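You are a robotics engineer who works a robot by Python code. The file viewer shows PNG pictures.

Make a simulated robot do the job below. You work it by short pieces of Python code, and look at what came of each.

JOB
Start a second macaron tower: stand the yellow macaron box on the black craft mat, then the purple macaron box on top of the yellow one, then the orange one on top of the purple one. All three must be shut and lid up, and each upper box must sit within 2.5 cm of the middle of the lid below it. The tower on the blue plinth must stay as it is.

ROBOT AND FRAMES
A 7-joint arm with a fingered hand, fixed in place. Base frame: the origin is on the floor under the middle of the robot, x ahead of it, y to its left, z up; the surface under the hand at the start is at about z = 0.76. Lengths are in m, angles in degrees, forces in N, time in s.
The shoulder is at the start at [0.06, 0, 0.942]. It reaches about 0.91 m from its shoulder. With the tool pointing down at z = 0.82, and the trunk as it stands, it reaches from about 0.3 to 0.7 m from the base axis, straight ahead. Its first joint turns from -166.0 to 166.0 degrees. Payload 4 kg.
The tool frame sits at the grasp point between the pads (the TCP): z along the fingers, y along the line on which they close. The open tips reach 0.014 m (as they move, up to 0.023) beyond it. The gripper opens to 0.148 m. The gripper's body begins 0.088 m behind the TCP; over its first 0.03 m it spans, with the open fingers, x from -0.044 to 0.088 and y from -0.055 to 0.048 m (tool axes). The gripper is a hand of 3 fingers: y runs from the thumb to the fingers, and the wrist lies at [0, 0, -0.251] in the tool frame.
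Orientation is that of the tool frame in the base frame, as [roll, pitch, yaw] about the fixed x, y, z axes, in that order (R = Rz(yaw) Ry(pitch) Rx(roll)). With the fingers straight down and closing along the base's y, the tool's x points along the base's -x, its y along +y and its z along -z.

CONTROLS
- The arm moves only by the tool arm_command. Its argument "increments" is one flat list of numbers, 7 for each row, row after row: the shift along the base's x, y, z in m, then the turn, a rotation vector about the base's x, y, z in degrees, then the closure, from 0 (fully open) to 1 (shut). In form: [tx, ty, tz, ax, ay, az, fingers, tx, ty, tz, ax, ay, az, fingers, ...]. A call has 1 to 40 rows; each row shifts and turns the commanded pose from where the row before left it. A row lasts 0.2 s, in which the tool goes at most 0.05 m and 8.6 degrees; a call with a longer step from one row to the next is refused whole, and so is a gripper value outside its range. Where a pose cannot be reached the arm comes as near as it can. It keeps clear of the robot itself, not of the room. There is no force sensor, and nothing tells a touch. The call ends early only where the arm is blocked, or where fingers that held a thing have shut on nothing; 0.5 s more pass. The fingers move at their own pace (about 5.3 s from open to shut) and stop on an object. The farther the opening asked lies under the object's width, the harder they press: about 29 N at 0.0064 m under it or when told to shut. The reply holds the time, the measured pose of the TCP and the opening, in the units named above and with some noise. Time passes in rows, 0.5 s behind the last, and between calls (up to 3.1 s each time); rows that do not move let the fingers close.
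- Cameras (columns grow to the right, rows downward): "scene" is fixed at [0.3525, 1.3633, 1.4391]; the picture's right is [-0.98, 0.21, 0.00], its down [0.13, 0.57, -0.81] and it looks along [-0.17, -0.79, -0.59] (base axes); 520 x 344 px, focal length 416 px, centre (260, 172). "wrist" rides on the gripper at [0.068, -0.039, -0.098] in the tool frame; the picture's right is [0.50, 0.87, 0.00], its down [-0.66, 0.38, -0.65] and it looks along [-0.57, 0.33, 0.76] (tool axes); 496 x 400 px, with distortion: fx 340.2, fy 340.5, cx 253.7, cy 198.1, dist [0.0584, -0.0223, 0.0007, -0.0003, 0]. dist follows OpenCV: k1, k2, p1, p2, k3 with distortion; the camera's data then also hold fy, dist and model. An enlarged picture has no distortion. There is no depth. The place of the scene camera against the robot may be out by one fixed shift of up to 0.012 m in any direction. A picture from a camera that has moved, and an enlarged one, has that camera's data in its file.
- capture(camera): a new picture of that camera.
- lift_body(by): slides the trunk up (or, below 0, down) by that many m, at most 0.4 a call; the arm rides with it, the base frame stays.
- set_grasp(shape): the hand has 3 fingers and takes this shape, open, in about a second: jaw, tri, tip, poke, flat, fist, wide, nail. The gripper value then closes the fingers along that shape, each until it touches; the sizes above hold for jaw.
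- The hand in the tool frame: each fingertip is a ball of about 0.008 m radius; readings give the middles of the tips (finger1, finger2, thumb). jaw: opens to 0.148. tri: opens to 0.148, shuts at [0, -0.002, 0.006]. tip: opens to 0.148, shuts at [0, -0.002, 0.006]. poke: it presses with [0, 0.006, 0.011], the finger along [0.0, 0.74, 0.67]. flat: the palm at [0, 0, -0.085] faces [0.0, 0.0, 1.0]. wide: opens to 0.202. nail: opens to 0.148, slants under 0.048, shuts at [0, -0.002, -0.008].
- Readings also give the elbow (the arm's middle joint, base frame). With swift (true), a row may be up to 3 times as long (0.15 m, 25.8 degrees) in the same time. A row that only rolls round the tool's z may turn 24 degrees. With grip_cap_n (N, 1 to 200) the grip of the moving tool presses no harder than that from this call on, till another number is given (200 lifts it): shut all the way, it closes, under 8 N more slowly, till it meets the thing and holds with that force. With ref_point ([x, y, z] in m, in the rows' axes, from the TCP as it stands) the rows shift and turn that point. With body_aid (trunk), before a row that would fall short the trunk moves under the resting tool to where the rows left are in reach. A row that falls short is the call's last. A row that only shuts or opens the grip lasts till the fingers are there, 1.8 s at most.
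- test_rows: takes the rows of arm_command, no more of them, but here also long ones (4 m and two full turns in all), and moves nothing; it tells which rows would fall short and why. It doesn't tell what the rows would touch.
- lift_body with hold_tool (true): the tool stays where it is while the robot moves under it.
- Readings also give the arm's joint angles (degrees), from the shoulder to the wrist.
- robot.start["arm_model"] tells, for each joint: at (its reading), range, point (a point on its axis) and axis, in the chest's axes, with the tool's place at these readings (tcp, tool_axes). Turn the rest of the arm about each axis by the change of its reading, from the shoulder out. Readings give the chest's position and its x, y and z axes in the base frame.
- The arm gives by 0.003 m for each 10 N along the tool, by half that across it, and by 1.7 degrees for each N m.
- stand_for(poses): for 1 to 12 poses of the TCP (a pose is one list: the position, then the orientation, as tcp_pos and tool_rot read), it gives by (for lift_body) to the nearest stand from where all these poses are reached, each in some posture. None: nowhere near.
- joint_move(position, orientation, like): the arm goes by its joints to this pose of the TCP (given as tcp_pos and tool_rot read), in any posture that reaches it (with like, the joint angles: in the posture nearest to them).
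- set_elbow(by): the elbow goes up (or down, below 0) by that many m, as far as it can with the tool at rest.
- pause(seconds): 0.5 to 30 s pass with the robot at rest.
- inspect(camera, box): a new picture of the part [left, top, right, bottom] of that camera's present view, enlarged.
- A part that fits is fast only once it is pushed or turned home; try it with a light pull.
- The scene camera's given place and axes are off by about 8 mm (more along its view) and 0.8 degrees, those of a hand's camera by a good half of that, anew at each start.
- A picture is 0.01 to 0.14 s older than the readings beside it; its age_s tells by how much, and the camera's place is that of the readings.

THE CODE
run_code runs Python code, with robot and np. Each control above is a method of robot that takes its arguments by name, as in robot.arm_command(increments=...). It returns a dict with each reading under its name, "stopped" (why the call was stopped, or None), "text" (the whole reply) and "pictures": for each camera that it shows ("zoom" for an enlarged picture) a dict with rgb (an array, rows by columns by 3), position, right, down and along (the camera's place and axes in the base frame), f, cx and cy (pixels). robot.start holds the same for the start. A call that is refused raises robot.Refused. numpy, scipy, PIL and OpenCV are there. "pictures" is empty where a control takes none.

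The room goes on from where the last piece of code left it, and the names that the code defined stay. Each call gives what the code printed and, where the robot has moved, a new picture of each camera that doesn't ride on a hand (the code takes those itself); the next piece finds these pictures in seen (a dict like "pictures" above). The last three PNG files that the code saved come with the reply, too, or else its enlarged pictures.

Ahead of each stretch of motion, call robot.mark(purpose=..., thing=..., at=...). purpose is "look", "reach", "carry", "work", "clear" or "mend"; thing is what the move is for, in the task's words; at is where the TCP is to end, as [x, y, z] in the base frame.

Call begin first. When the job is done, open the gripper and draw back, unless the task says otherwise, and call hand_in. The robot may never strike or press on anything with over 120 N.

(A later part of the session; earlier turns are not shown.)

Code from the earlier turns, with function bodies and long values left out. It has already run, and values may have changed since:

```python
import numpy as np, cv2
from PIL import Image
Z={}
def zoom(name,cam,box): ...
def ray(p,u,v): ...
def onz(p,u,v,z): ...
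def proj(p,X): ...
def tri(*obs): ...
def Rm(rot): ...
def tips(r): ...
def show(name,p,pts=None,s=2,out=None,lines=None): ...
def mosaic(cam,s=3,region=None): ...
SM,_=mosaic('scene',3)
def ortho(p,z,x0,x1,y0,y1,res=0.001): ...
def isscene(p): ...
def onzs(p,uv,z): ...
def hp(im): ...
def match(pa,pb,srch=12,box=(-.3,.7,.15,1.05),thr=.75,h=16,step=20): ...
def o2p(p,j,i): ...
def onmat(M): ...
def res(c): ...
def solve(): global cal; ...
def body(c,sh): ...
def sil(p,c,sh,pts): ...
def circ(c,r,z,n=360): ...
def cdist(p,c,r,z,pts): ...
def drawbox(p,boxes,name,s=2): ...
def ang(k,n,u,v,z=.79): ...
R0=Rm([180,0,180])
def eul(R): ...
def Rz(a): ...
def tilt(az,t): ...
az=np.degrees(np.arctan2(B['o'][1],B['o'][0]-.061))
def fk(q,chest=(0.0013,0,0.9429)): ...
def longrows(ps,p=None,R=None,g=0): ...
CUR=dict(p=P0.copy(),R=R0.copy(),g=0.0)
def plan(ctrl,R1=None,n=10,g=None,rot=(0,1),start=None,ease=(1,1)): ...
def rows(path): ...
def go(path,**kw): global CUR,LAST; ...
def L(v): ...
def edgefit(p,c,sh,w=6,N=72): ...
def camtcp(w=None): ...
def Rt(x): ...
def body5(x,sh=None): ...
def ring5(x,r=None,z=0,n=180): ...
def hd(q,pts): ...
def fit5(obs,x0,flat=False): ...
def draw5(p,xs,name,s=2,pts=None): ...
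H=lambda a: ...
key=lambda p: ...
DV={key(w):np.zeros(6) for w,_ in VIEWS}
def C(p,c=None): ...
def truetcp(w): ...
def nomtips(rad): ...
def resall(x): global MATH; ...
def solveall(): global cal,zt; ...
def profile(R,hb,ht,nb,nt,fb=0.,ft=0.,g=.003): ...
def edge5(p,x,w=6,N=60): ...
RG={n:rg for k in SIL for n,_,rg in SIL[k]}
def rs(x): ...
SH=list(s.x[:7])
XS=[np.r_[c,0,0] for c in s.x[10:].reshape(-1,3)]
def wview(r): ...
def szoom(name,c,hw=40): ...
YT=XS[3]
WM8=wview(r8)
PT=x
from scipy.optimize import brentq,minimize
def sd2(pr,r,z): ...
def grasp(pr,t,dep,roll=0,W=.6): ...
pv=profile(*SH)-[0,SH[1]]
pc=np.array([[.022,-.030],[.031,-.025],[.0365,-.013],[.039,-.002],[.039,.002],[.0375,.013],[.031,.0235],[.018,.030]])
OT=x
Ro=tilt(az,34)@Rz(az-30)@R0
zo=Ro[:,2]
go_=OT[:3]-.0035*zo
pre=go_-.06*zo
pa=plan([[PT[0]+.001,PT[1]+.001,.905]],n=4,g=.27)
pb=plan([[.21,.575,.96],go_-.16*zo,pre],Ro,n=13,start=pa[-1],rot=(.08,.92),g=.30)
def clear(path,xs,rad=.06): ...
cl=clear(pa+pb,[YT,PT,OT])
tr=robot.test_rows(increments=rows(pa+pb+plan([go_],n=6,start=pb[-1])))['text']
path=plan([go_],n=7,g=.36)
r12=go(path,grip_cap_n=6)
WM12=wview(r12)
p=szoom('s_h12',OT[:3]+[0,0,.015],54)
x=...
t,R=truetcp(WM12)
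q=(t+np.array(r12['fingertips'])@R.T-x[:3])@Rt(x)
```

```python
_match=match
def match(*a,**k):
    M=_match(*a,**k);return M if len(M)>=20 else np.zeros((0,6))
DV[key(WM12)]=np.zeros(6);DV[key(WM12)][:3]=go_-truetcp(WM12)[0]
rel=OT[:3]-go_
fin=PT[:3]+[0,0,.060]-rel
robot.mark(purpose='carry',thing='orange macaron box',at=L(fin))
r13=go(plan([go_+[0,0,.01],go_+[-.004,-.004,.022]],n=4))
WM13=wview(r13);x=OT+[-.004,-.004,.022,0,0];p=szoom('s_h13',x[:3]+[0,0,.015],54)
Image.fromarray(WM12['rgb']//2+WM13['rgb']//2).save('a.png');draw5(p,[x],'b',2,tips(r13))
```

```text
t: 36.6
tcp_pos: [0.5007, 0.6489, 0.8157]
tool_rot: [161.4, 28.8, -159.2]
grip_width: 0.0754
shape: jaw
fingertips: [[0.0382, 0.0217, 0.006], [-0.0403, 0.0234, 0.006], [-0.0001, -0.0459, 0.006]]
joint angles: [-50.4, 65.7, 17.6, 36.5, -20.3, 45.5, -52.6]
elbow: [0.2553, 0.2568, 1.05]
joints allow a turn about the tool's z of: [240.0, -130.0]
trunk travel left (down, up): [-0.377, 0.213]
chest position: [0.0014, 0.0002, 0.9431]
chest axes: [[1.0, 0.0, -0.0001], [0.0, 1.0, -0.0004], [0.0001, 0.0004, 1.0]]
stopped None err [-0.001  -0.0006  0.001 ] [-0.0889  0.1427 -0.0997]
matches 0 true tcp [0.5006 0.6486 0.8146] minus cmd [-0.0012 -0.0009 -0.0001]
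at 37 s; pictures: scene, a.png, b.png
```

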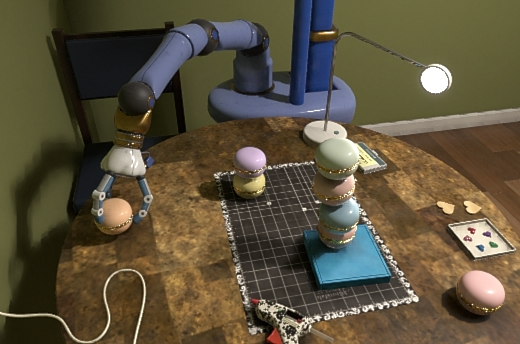

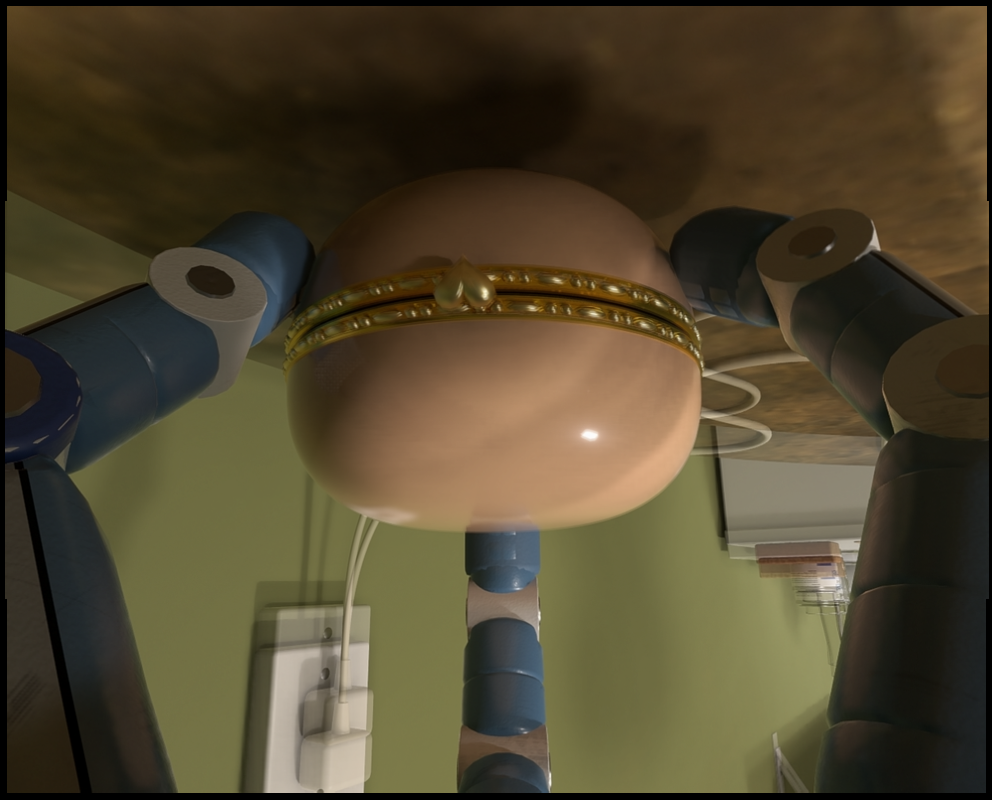

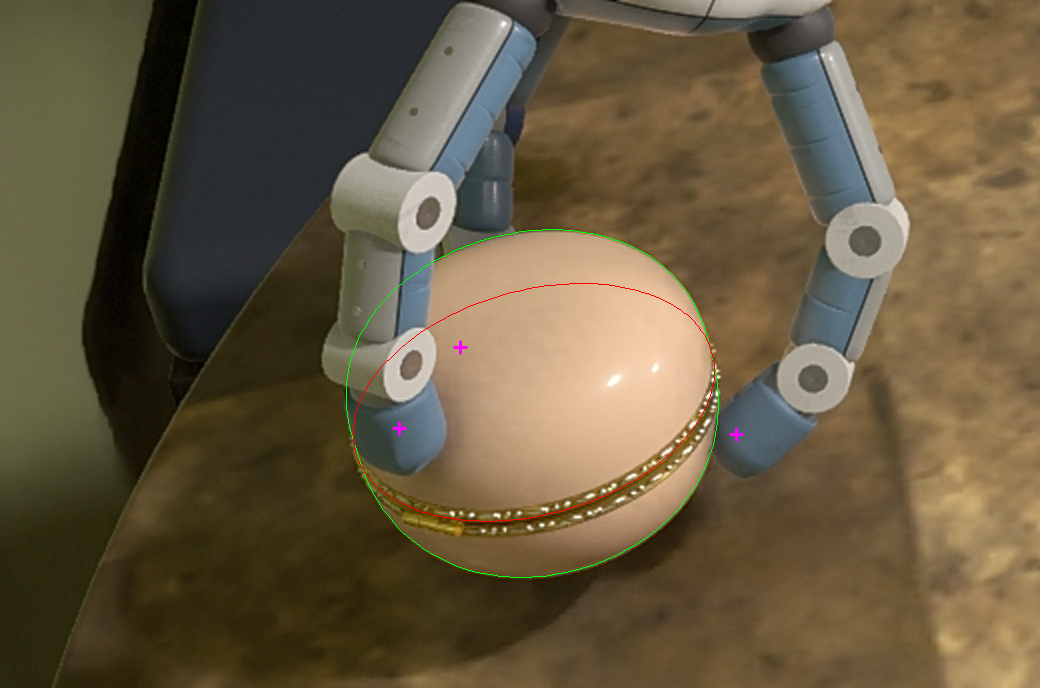

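```python
robot.mark(purpose='carry',thing='orange macaron box',at=L(fin))
path=plan([[.46,.615,.93],fin+[.03,.004,.10],fin+[0,0,.015]],n=19)
print(np.array([w['p'] for w in path]));cl=clear(path,[YT,PT],.046);print(cl)
bc=[min(sd2(pv,np.hypot(*(a-PT[:3])[:2]),a[2]-PT[2])[0] for a in body5(np.r_[w['p']+rel,0,0])[::37]) for w in path];print(np.array(bc))
tr=robot.test_rows(increments=rows(path))['text'];print(tr)
if cl.min()>.008 and min(bc)>.012 and tr.startswith('every row'):
    r14=go(path)
    WM14=wview(r14);x=np.r_[truetcp(WM14)[0]+rel,0,0];p=szoom('s_h14',PT[:3]+[0,0,.04],56)
    for it in range(2): x=fit5([(WM14,edge5(WM14,x,7),[]),(p,edge5(p,x,5),[])],x)
    x14=x
    draw5(WM14,[x,PT,YT],'a',1);draw5(p,[x,PT],'b',2)
```

```text
[[0.5008 0.6488 0.8171]
 [0.4978 0.6466 0.8241]
 [0.492  0.6432 0.8353]
 [0.4826 0.6387 0.8496]
 [0.469  0.6332 0.8659]
 [0.4512 0.6272 0.8832]
 [0.4295 0.6208 0.9005]
 [0.4044 0.6143 0.9169]
 [0.3769 0.6078 0.9318]
 [0.3478 0.6015 0.9445]
 [0.318  0.5955 0.9545]
 [0.2887 0.5899 0.9613]
 [0.2608 0.5849 0.9644]
 [0.2357 0.5806 0.9634]
 [0.2147 0.5772 0.9581]
 [0.1996 0.5749 0.9492]
 [0.191  0.5736 0.9396]
 [0.1873 0.5731 0.9326]
 [0.1864 0.5729 0.9301]]
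[0.1961 0.1931 0.1878 0.1797 0.169  0.1566 0.1435 0.1283 0.1088 0.092
 0.0784 0.0662 0.0593 0.0556 0.0504 0.0431 0.0359 0.0307 0.0289]
[0.2473 0.2433 0.2363 0.2259 0.2116 0.1937 0.1735 0.1515 0.1294 0.1076
 0.0874 0.071  0.0592 0.0511 0.0448 0.0359 0.0266 0.02   0.0177]
every row is in reach
fingertips at the last pose, as now bent (base frame): [[0.145, 0.582, 0.913], [0.209, 0.607, 0.952], [0.209, 0.537, 0.913]]
t: 40.9
tcp_pos: [0.1841, 0.5734, 0.9305]
tool_rot: [161.4, 28.8, -159.2]
grip_width: 0.0754
shape: jaw
fingertips: [[0.0382, 0.0217, 0.006], [-0.0403, 0.0234, 0.006], [-0.0001, -0.0459, 0.006]]
joint angles: [-74.6, 20.8, 12.3, 95.0, -33.2, 38.6, -9.2]
elbow: [0.0971, 0.1469, 1.2431]
joints allow a turn about the tool's z of: [200.0, -180.0]
trunk travel left (down, up): [-0.377, 0.213]
chest position: [0.0013, 0.0001, 0.9431]
chest axes: [[1.0, 0.0, 0.0], [0.0, 1.0, -0.0002], [0.0, 0.0002, 1.0]]
stopped None err [-0.0023  0.0005  0.0004] [-0.0889  0.1427 -0.0997]
matches 204 true tcp [0.1841 0.5727 0.9297] minus cmd [-0.0023 -0.0002 -0.0004]
centre [0.1869 0.5745 0.9261] tilt [1.0013 0.1799] res mm 0.3088425824821401 3.2980049679641774
centre [0.1873 0.5744 0.926 ] tilt [ 0.2567 -0.1579] res mm 0.14872260778332516 2.4541847097565537
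at 41 s; pictures: scene, a.png, b.png
```

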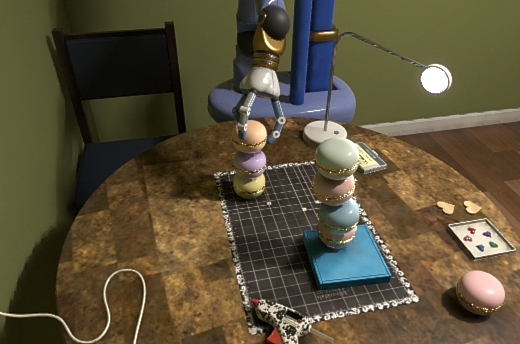

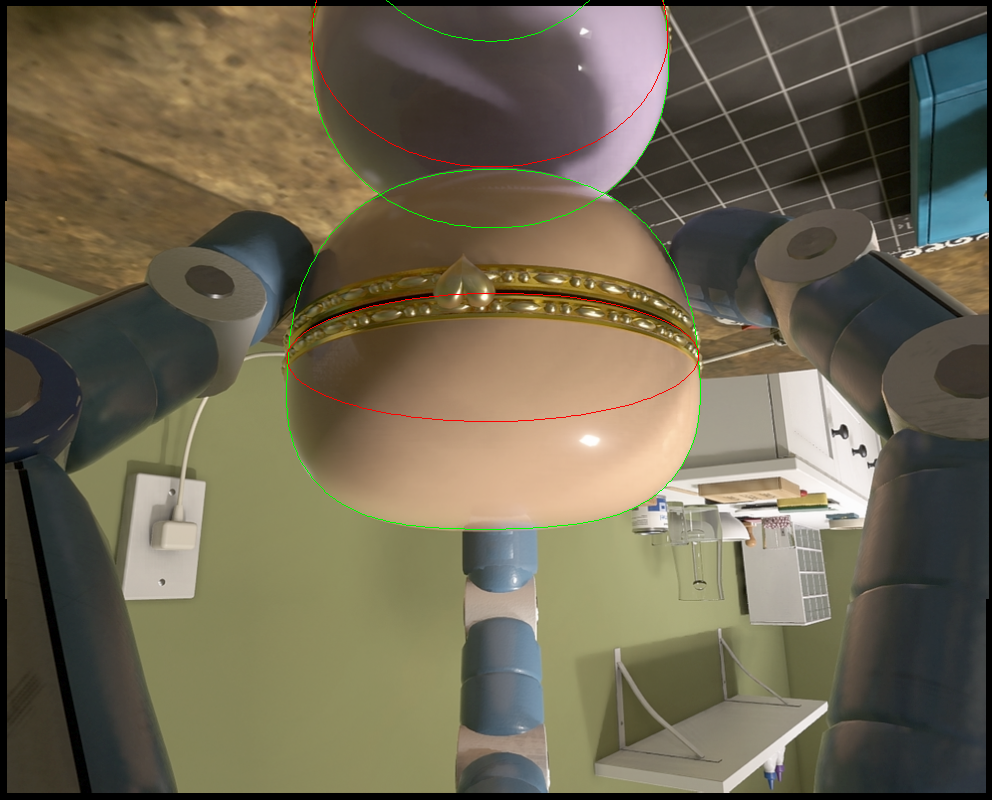

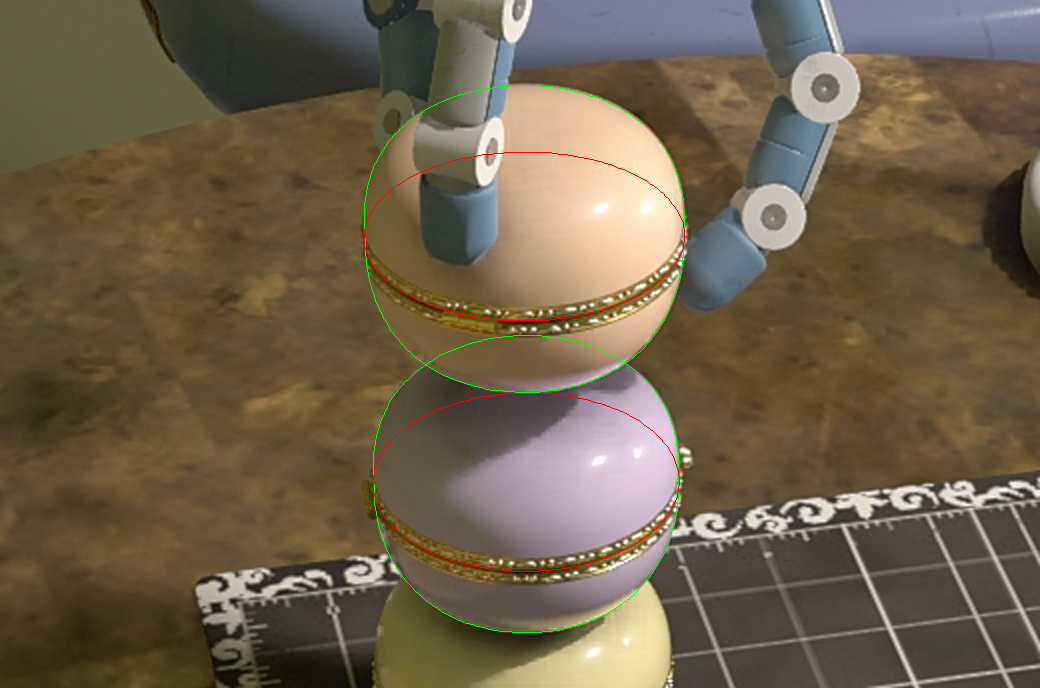

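```python
tgt=CUR['p']+np.array([.1879,.5748,.9116])-x14[:3];print(tgt)
robot.mark(purpose='carry',thing='orange macaron box',at=L(tgt))
r15=go(plan([tgt],n=5))
robot.mark(purpose='clear',thing='orange macaron box',at=L(tgt))
r16=go([dict(CUR,g=g) for g in (.495,.47,.25)])
WM16=wview(r16);x=np.array([.1879,.5748,.9122,0,0]);p=szoom('s_h16',PT[:3]+[0,0,.02],70)
for it in range(2): x=fit5([(WM16,edge5(WM16,x,7),[]),(p,edge5(p,x,4),[])],x)
x16=x
draw5(WM16,[x,PT],'a',1);draw5(p,[x,PT,YT],'b',2)
```

```text
[0.187  0.5733 0.9157]
t: 42.2
tcp_pos: [0.1867, 0.5732, 0.9172]
tool_rot: [161.3, 28.9, -159.2]
grip_width: 0.0754
shape: jaw
fingertips: [[0.0382, 0.0217, 0.006], [-0.0413, 0.0222, 0.0059], [-0.0001, -0.0459, 0.006]]
joint angles: [-74.9, 21.7, 11.6, 96.2, -34.5, 36.7, -7.7]
elbow: [0.097, 0.1558, 1.2427]
joints allow a turn about the tool's z of: [190.0, -180.0]
trunk travel left (down, up): [-0.377, 0.213]
chest position: [0.0013, 0.0001, 0.9431]
chest axes: [[1.0, 0.0, 0.0], [0.0, 1.0, -0.0003], [0.0, 0.0003, 1.0]]
stopped None err [-0.0003 -0.0001  0.0015] [ 0.0285  0.0804 -0.0514]
t: 43.7
tcp_pos: [0.1866, 0.5731, 0.9176]
tool_rot: [161.3, 28.8, -159.2]
grip_width: 0.1084
shape: jaw
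fingertips: [[0.0555, 0.0325, 0.0055], [-0.0546, 0.0319, 0.0059], [0.0001, -0.0633, 0.0062]]
joint angles: [-74.9, 21.6, 11.6, 96.2, -34.4, 36.7, -7.7]
elbow: [0.097, 0.1558, 1.2427]
joints allow a turn about the tool's z of: [190.0, -180.0]
trunk travel left (down, up): [-0.377, 0.213]
chest position: [0.0013, 0.0001, 0.9431]
chest axes: [[1.0, 0.0, 0.0], [0.0, 1.0, -0.0002], [0.0, 0.0002, 1.0]]
stopped None err [-0.0004 -0.0002  0.0019] [-0.0071  0.1739 -0.0514]
matches 170 true tcp [0.1853 0.5733 0.9166] minus cmd [-0.0017 -0.0001  0.0009]
centre [0.1884 0.5748 0.9126] tilt [ 0.6849 -0.0672] res mm 0.1410089581574458 2.6159105724448244
centre [0.1885 0.5749 0.9126] tilt [ 0.7853 -0.2109] res mm 0.13296458936220287 2.120383750649232
at 44 s; pictures: scene, a.png, b.png
```

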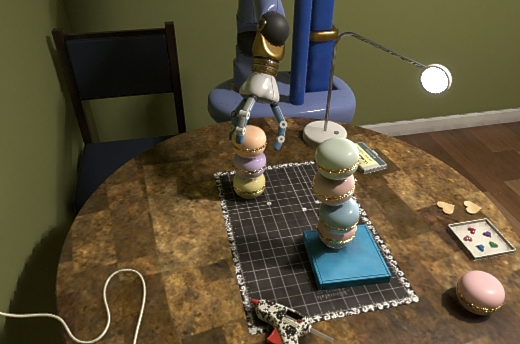

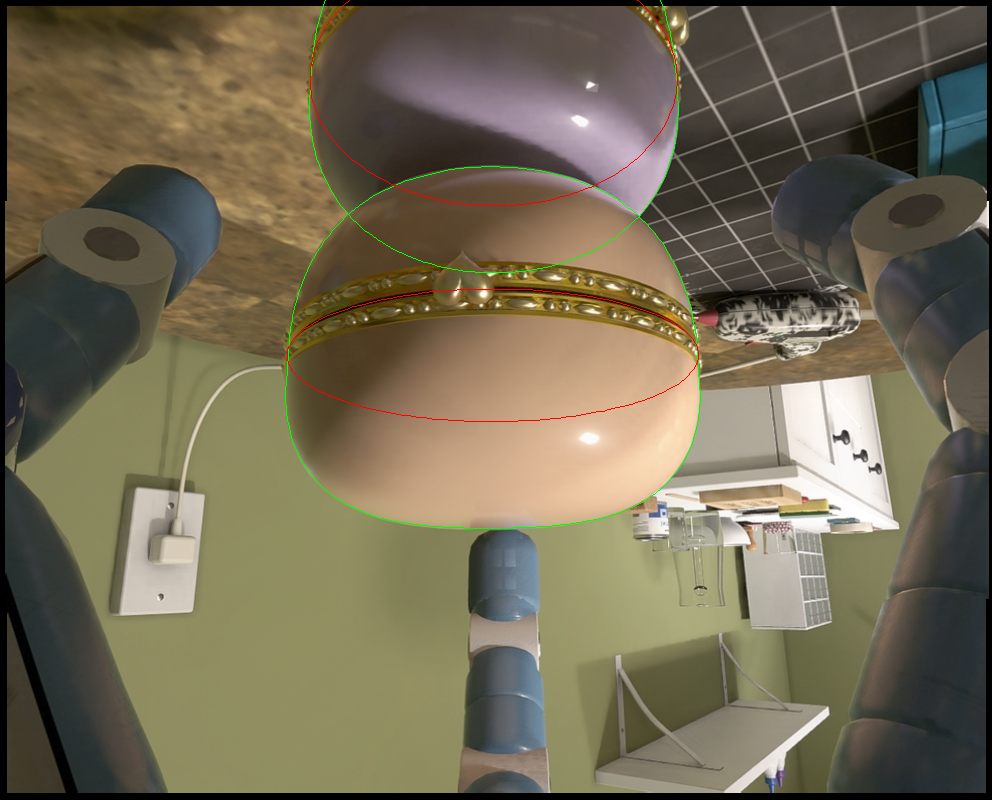

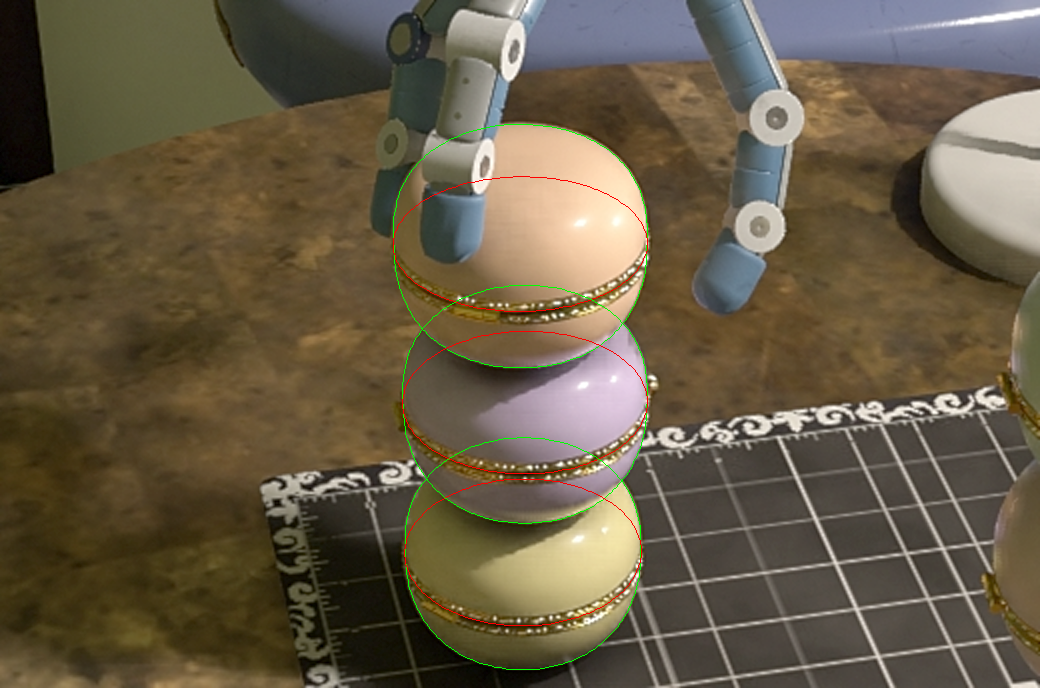

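```python
end=CUR['p']-.15*zo
path=plan([end],n=9,g=0.)
cl=clear(path,[YT,PT,x16],.062);tr=robot.test_rows(increments=rows(path))['text'];print(cl,tr)
if cl.min()>.008 and tr.startswith('every row'):
    robot.mark(purpose='clear',thing='orange macaron box',at=L(end))
    r17=go(path)
    SM2,_=mosaic('scene',3);Image.fromarray(SM2['rgb']).save('a.png')
    Image.fromarray(SM2['rgb']//2+SM['rgb']//2).save('b.png')
    WM17=wview(r17);draw5(WM17,[x16,PT,YT],'c',1)
    print('offsets mm',np.linalg.norm(PT[:2]-YT[:2])*1000,np.linalg.norm(x16[:2]-PT[:2])*1000)
```

```text
[0.0131 0.0155 0.0225 0.0368 0.0568 0.0779 0.0959 0.1079 0.1121] every row is in reach
fingertips at the last pose, as now bent (base frame): [[0.08, 0.516, 1.018], [0.17, 0.55, 1.072], [0.171, 0.454, 1.018]]
t: 46.0
tcp_pos: [0.1389, 0.5051, 1.04]
tool_rot: [161.3, 28.8, -159.2]
grip_width: 0.148
shape: jaw
fingertips: [[0.0712, 0.0408, 0.005], [-0.0705, 0.0407, 0.0062], [0.0005, -0.0814, 0.0059]]
joint angles: [-74.4, 4.8, 16.8, 96.4, -25.4, 52.8, -14.0]
elbow: [0.0692, 0.0629, 1.2773]
joints allow a turn about the tool's z of: [180.0, -160.0]
trunk travel left (down, up): [-0.377, 0.213]
chest position: [0.0013, 0.0001, 0.9431]
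chest axes: [[1.0, 0.0, 0.0], [0.0, 1.0, -0.0002], [0.0, 0.0002, 1.0]]
stopped None err [-0.0009  0.0011 -0.0001] [-0.0071  0.1739 -0.0514]
matches 532 true tcp [0.1376 0.5035 1.0395] minus cmd [-0.0021 -0.0005 -0.0005]
offsets mm 1.5864220649697576 1.0722062562756536
at 46 s; pictures: scene, a.png, b.png, c.png
```

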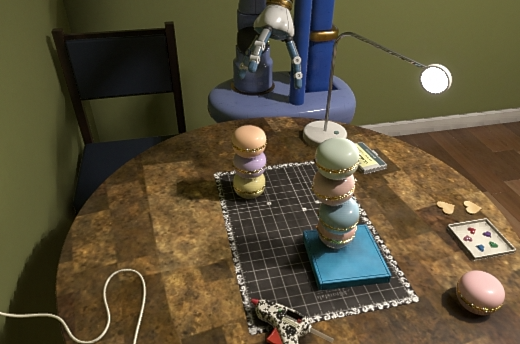

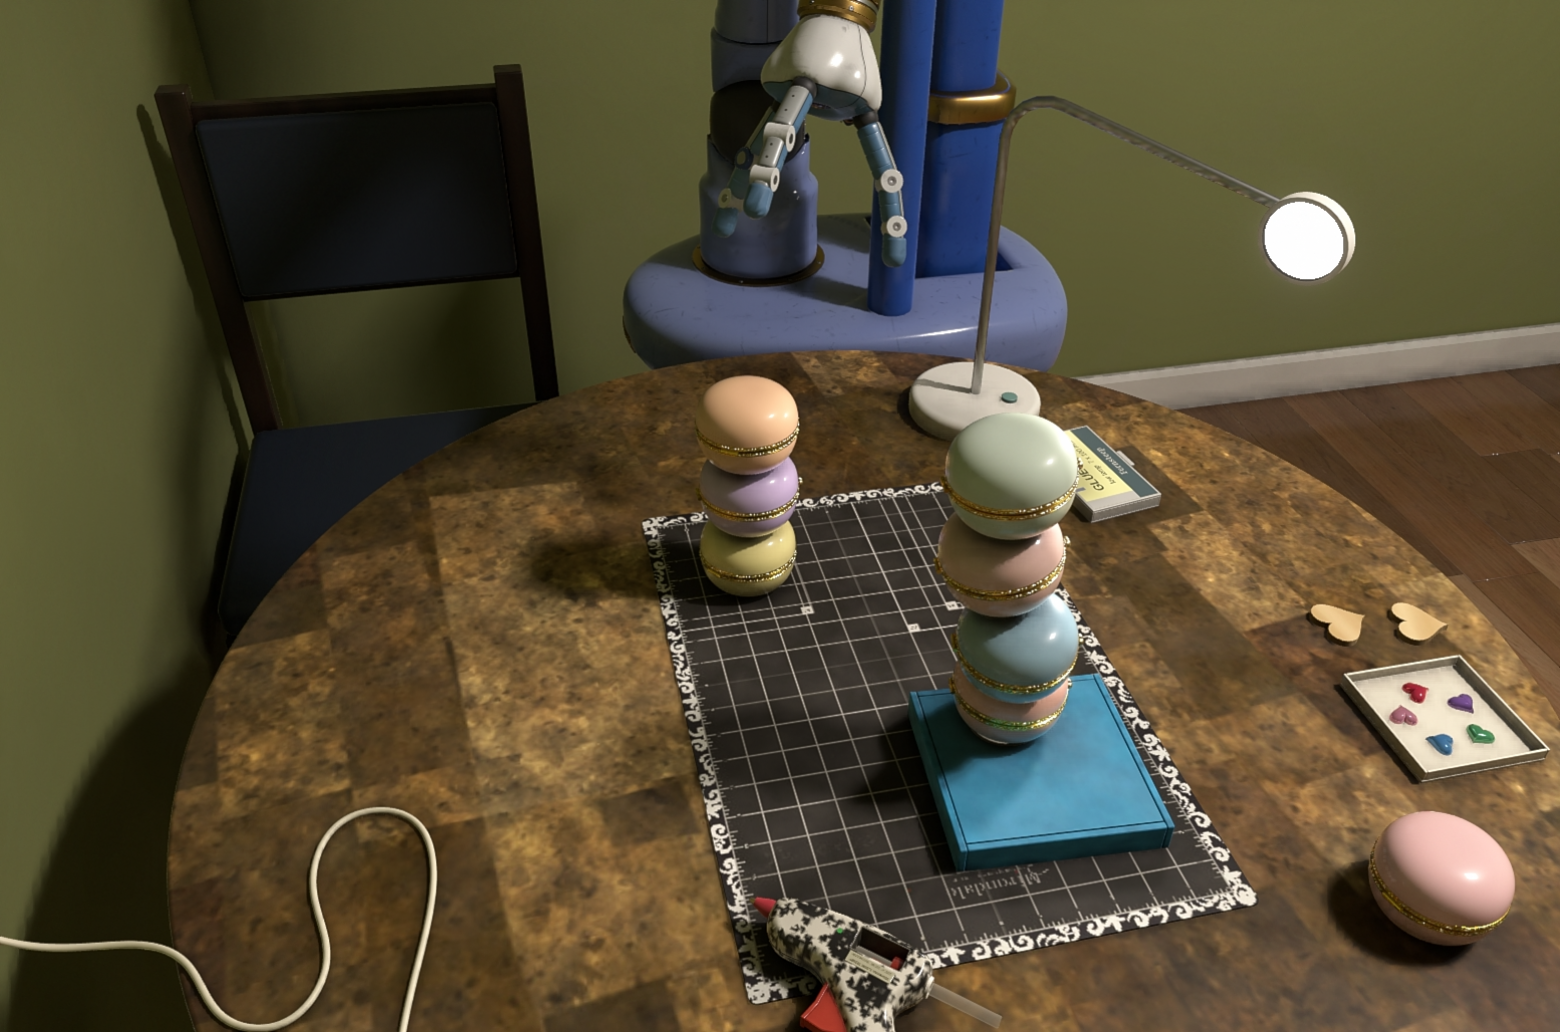

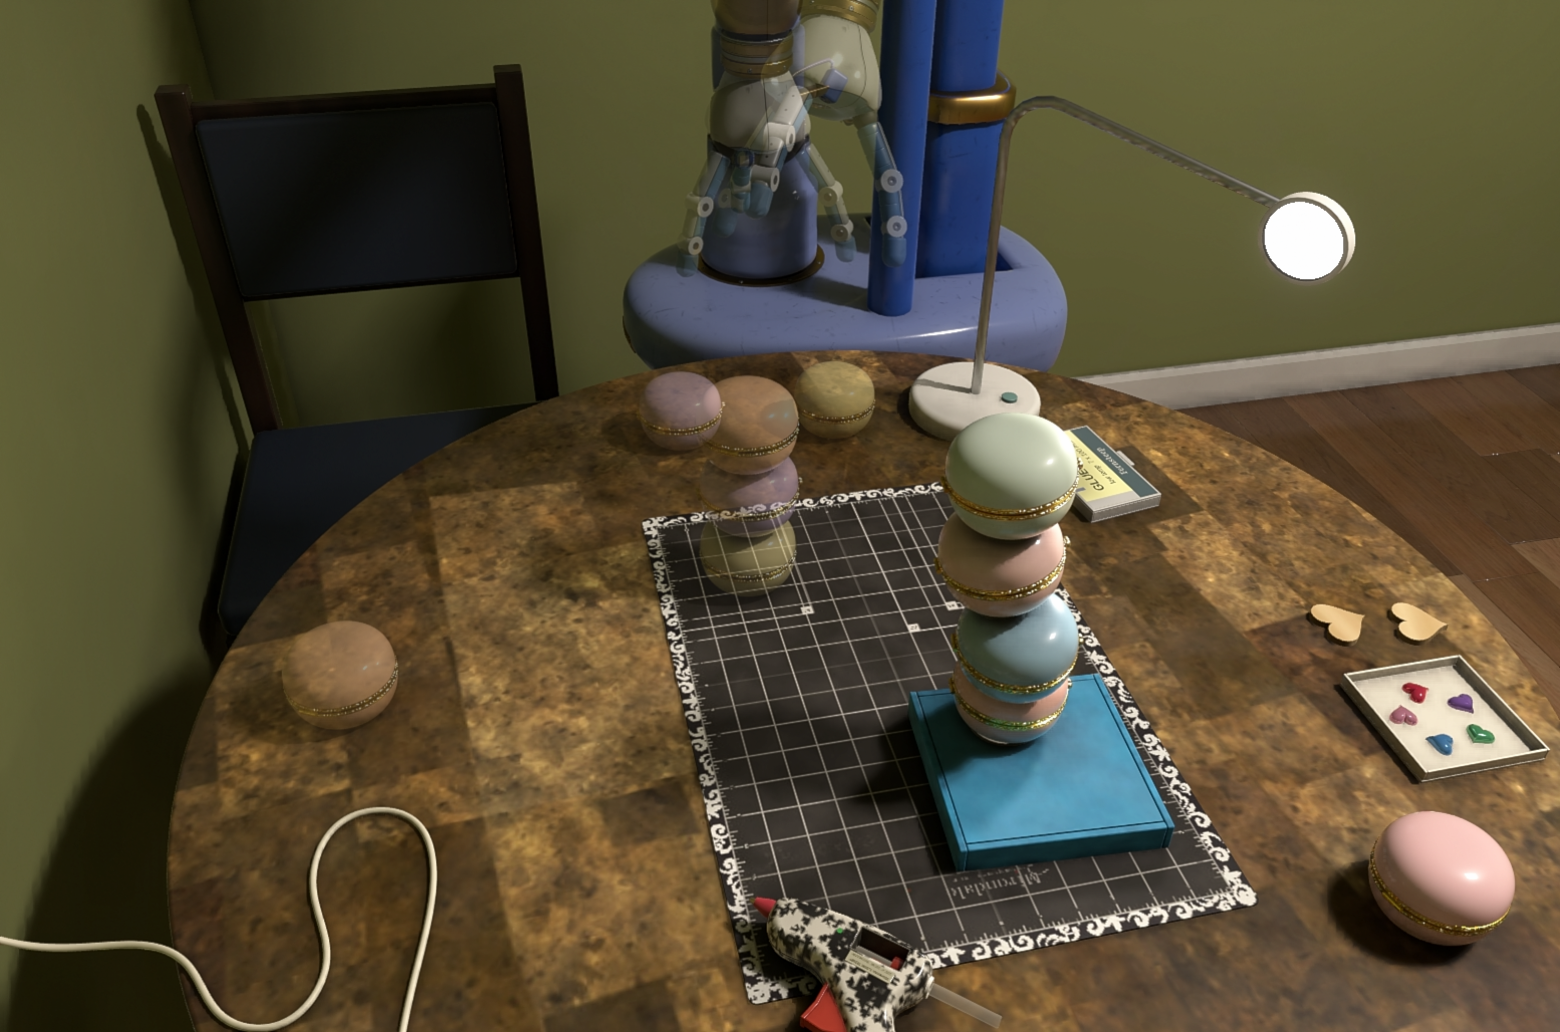

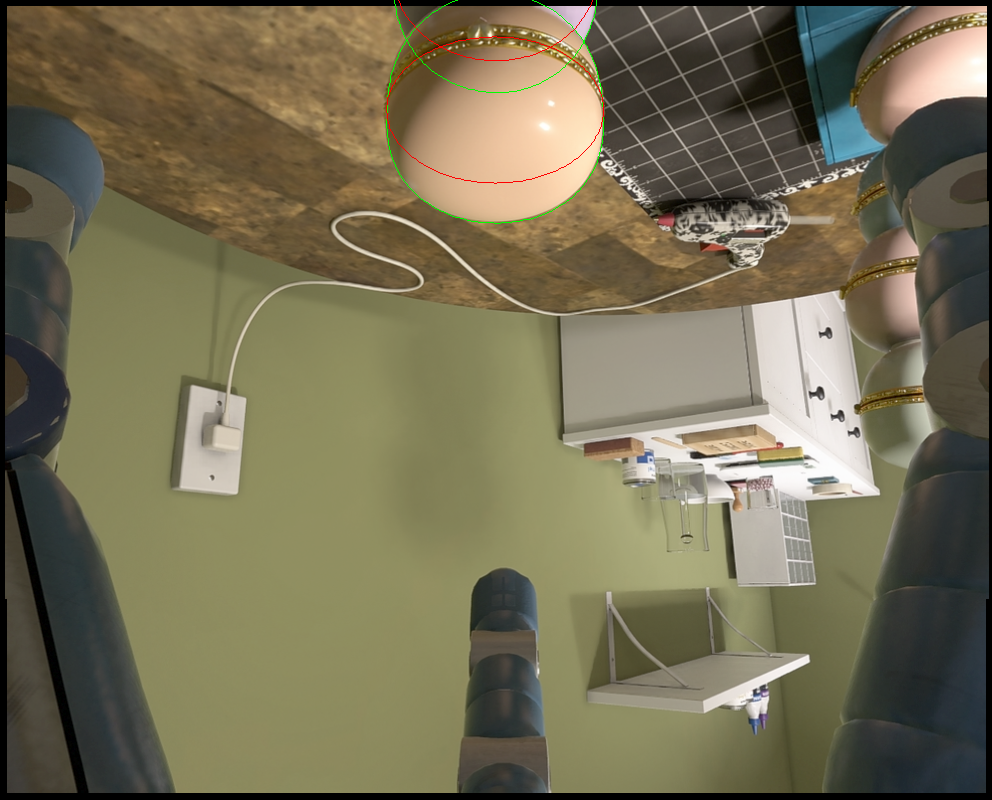

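Request:
hand_in()

```text
Handed in.
```

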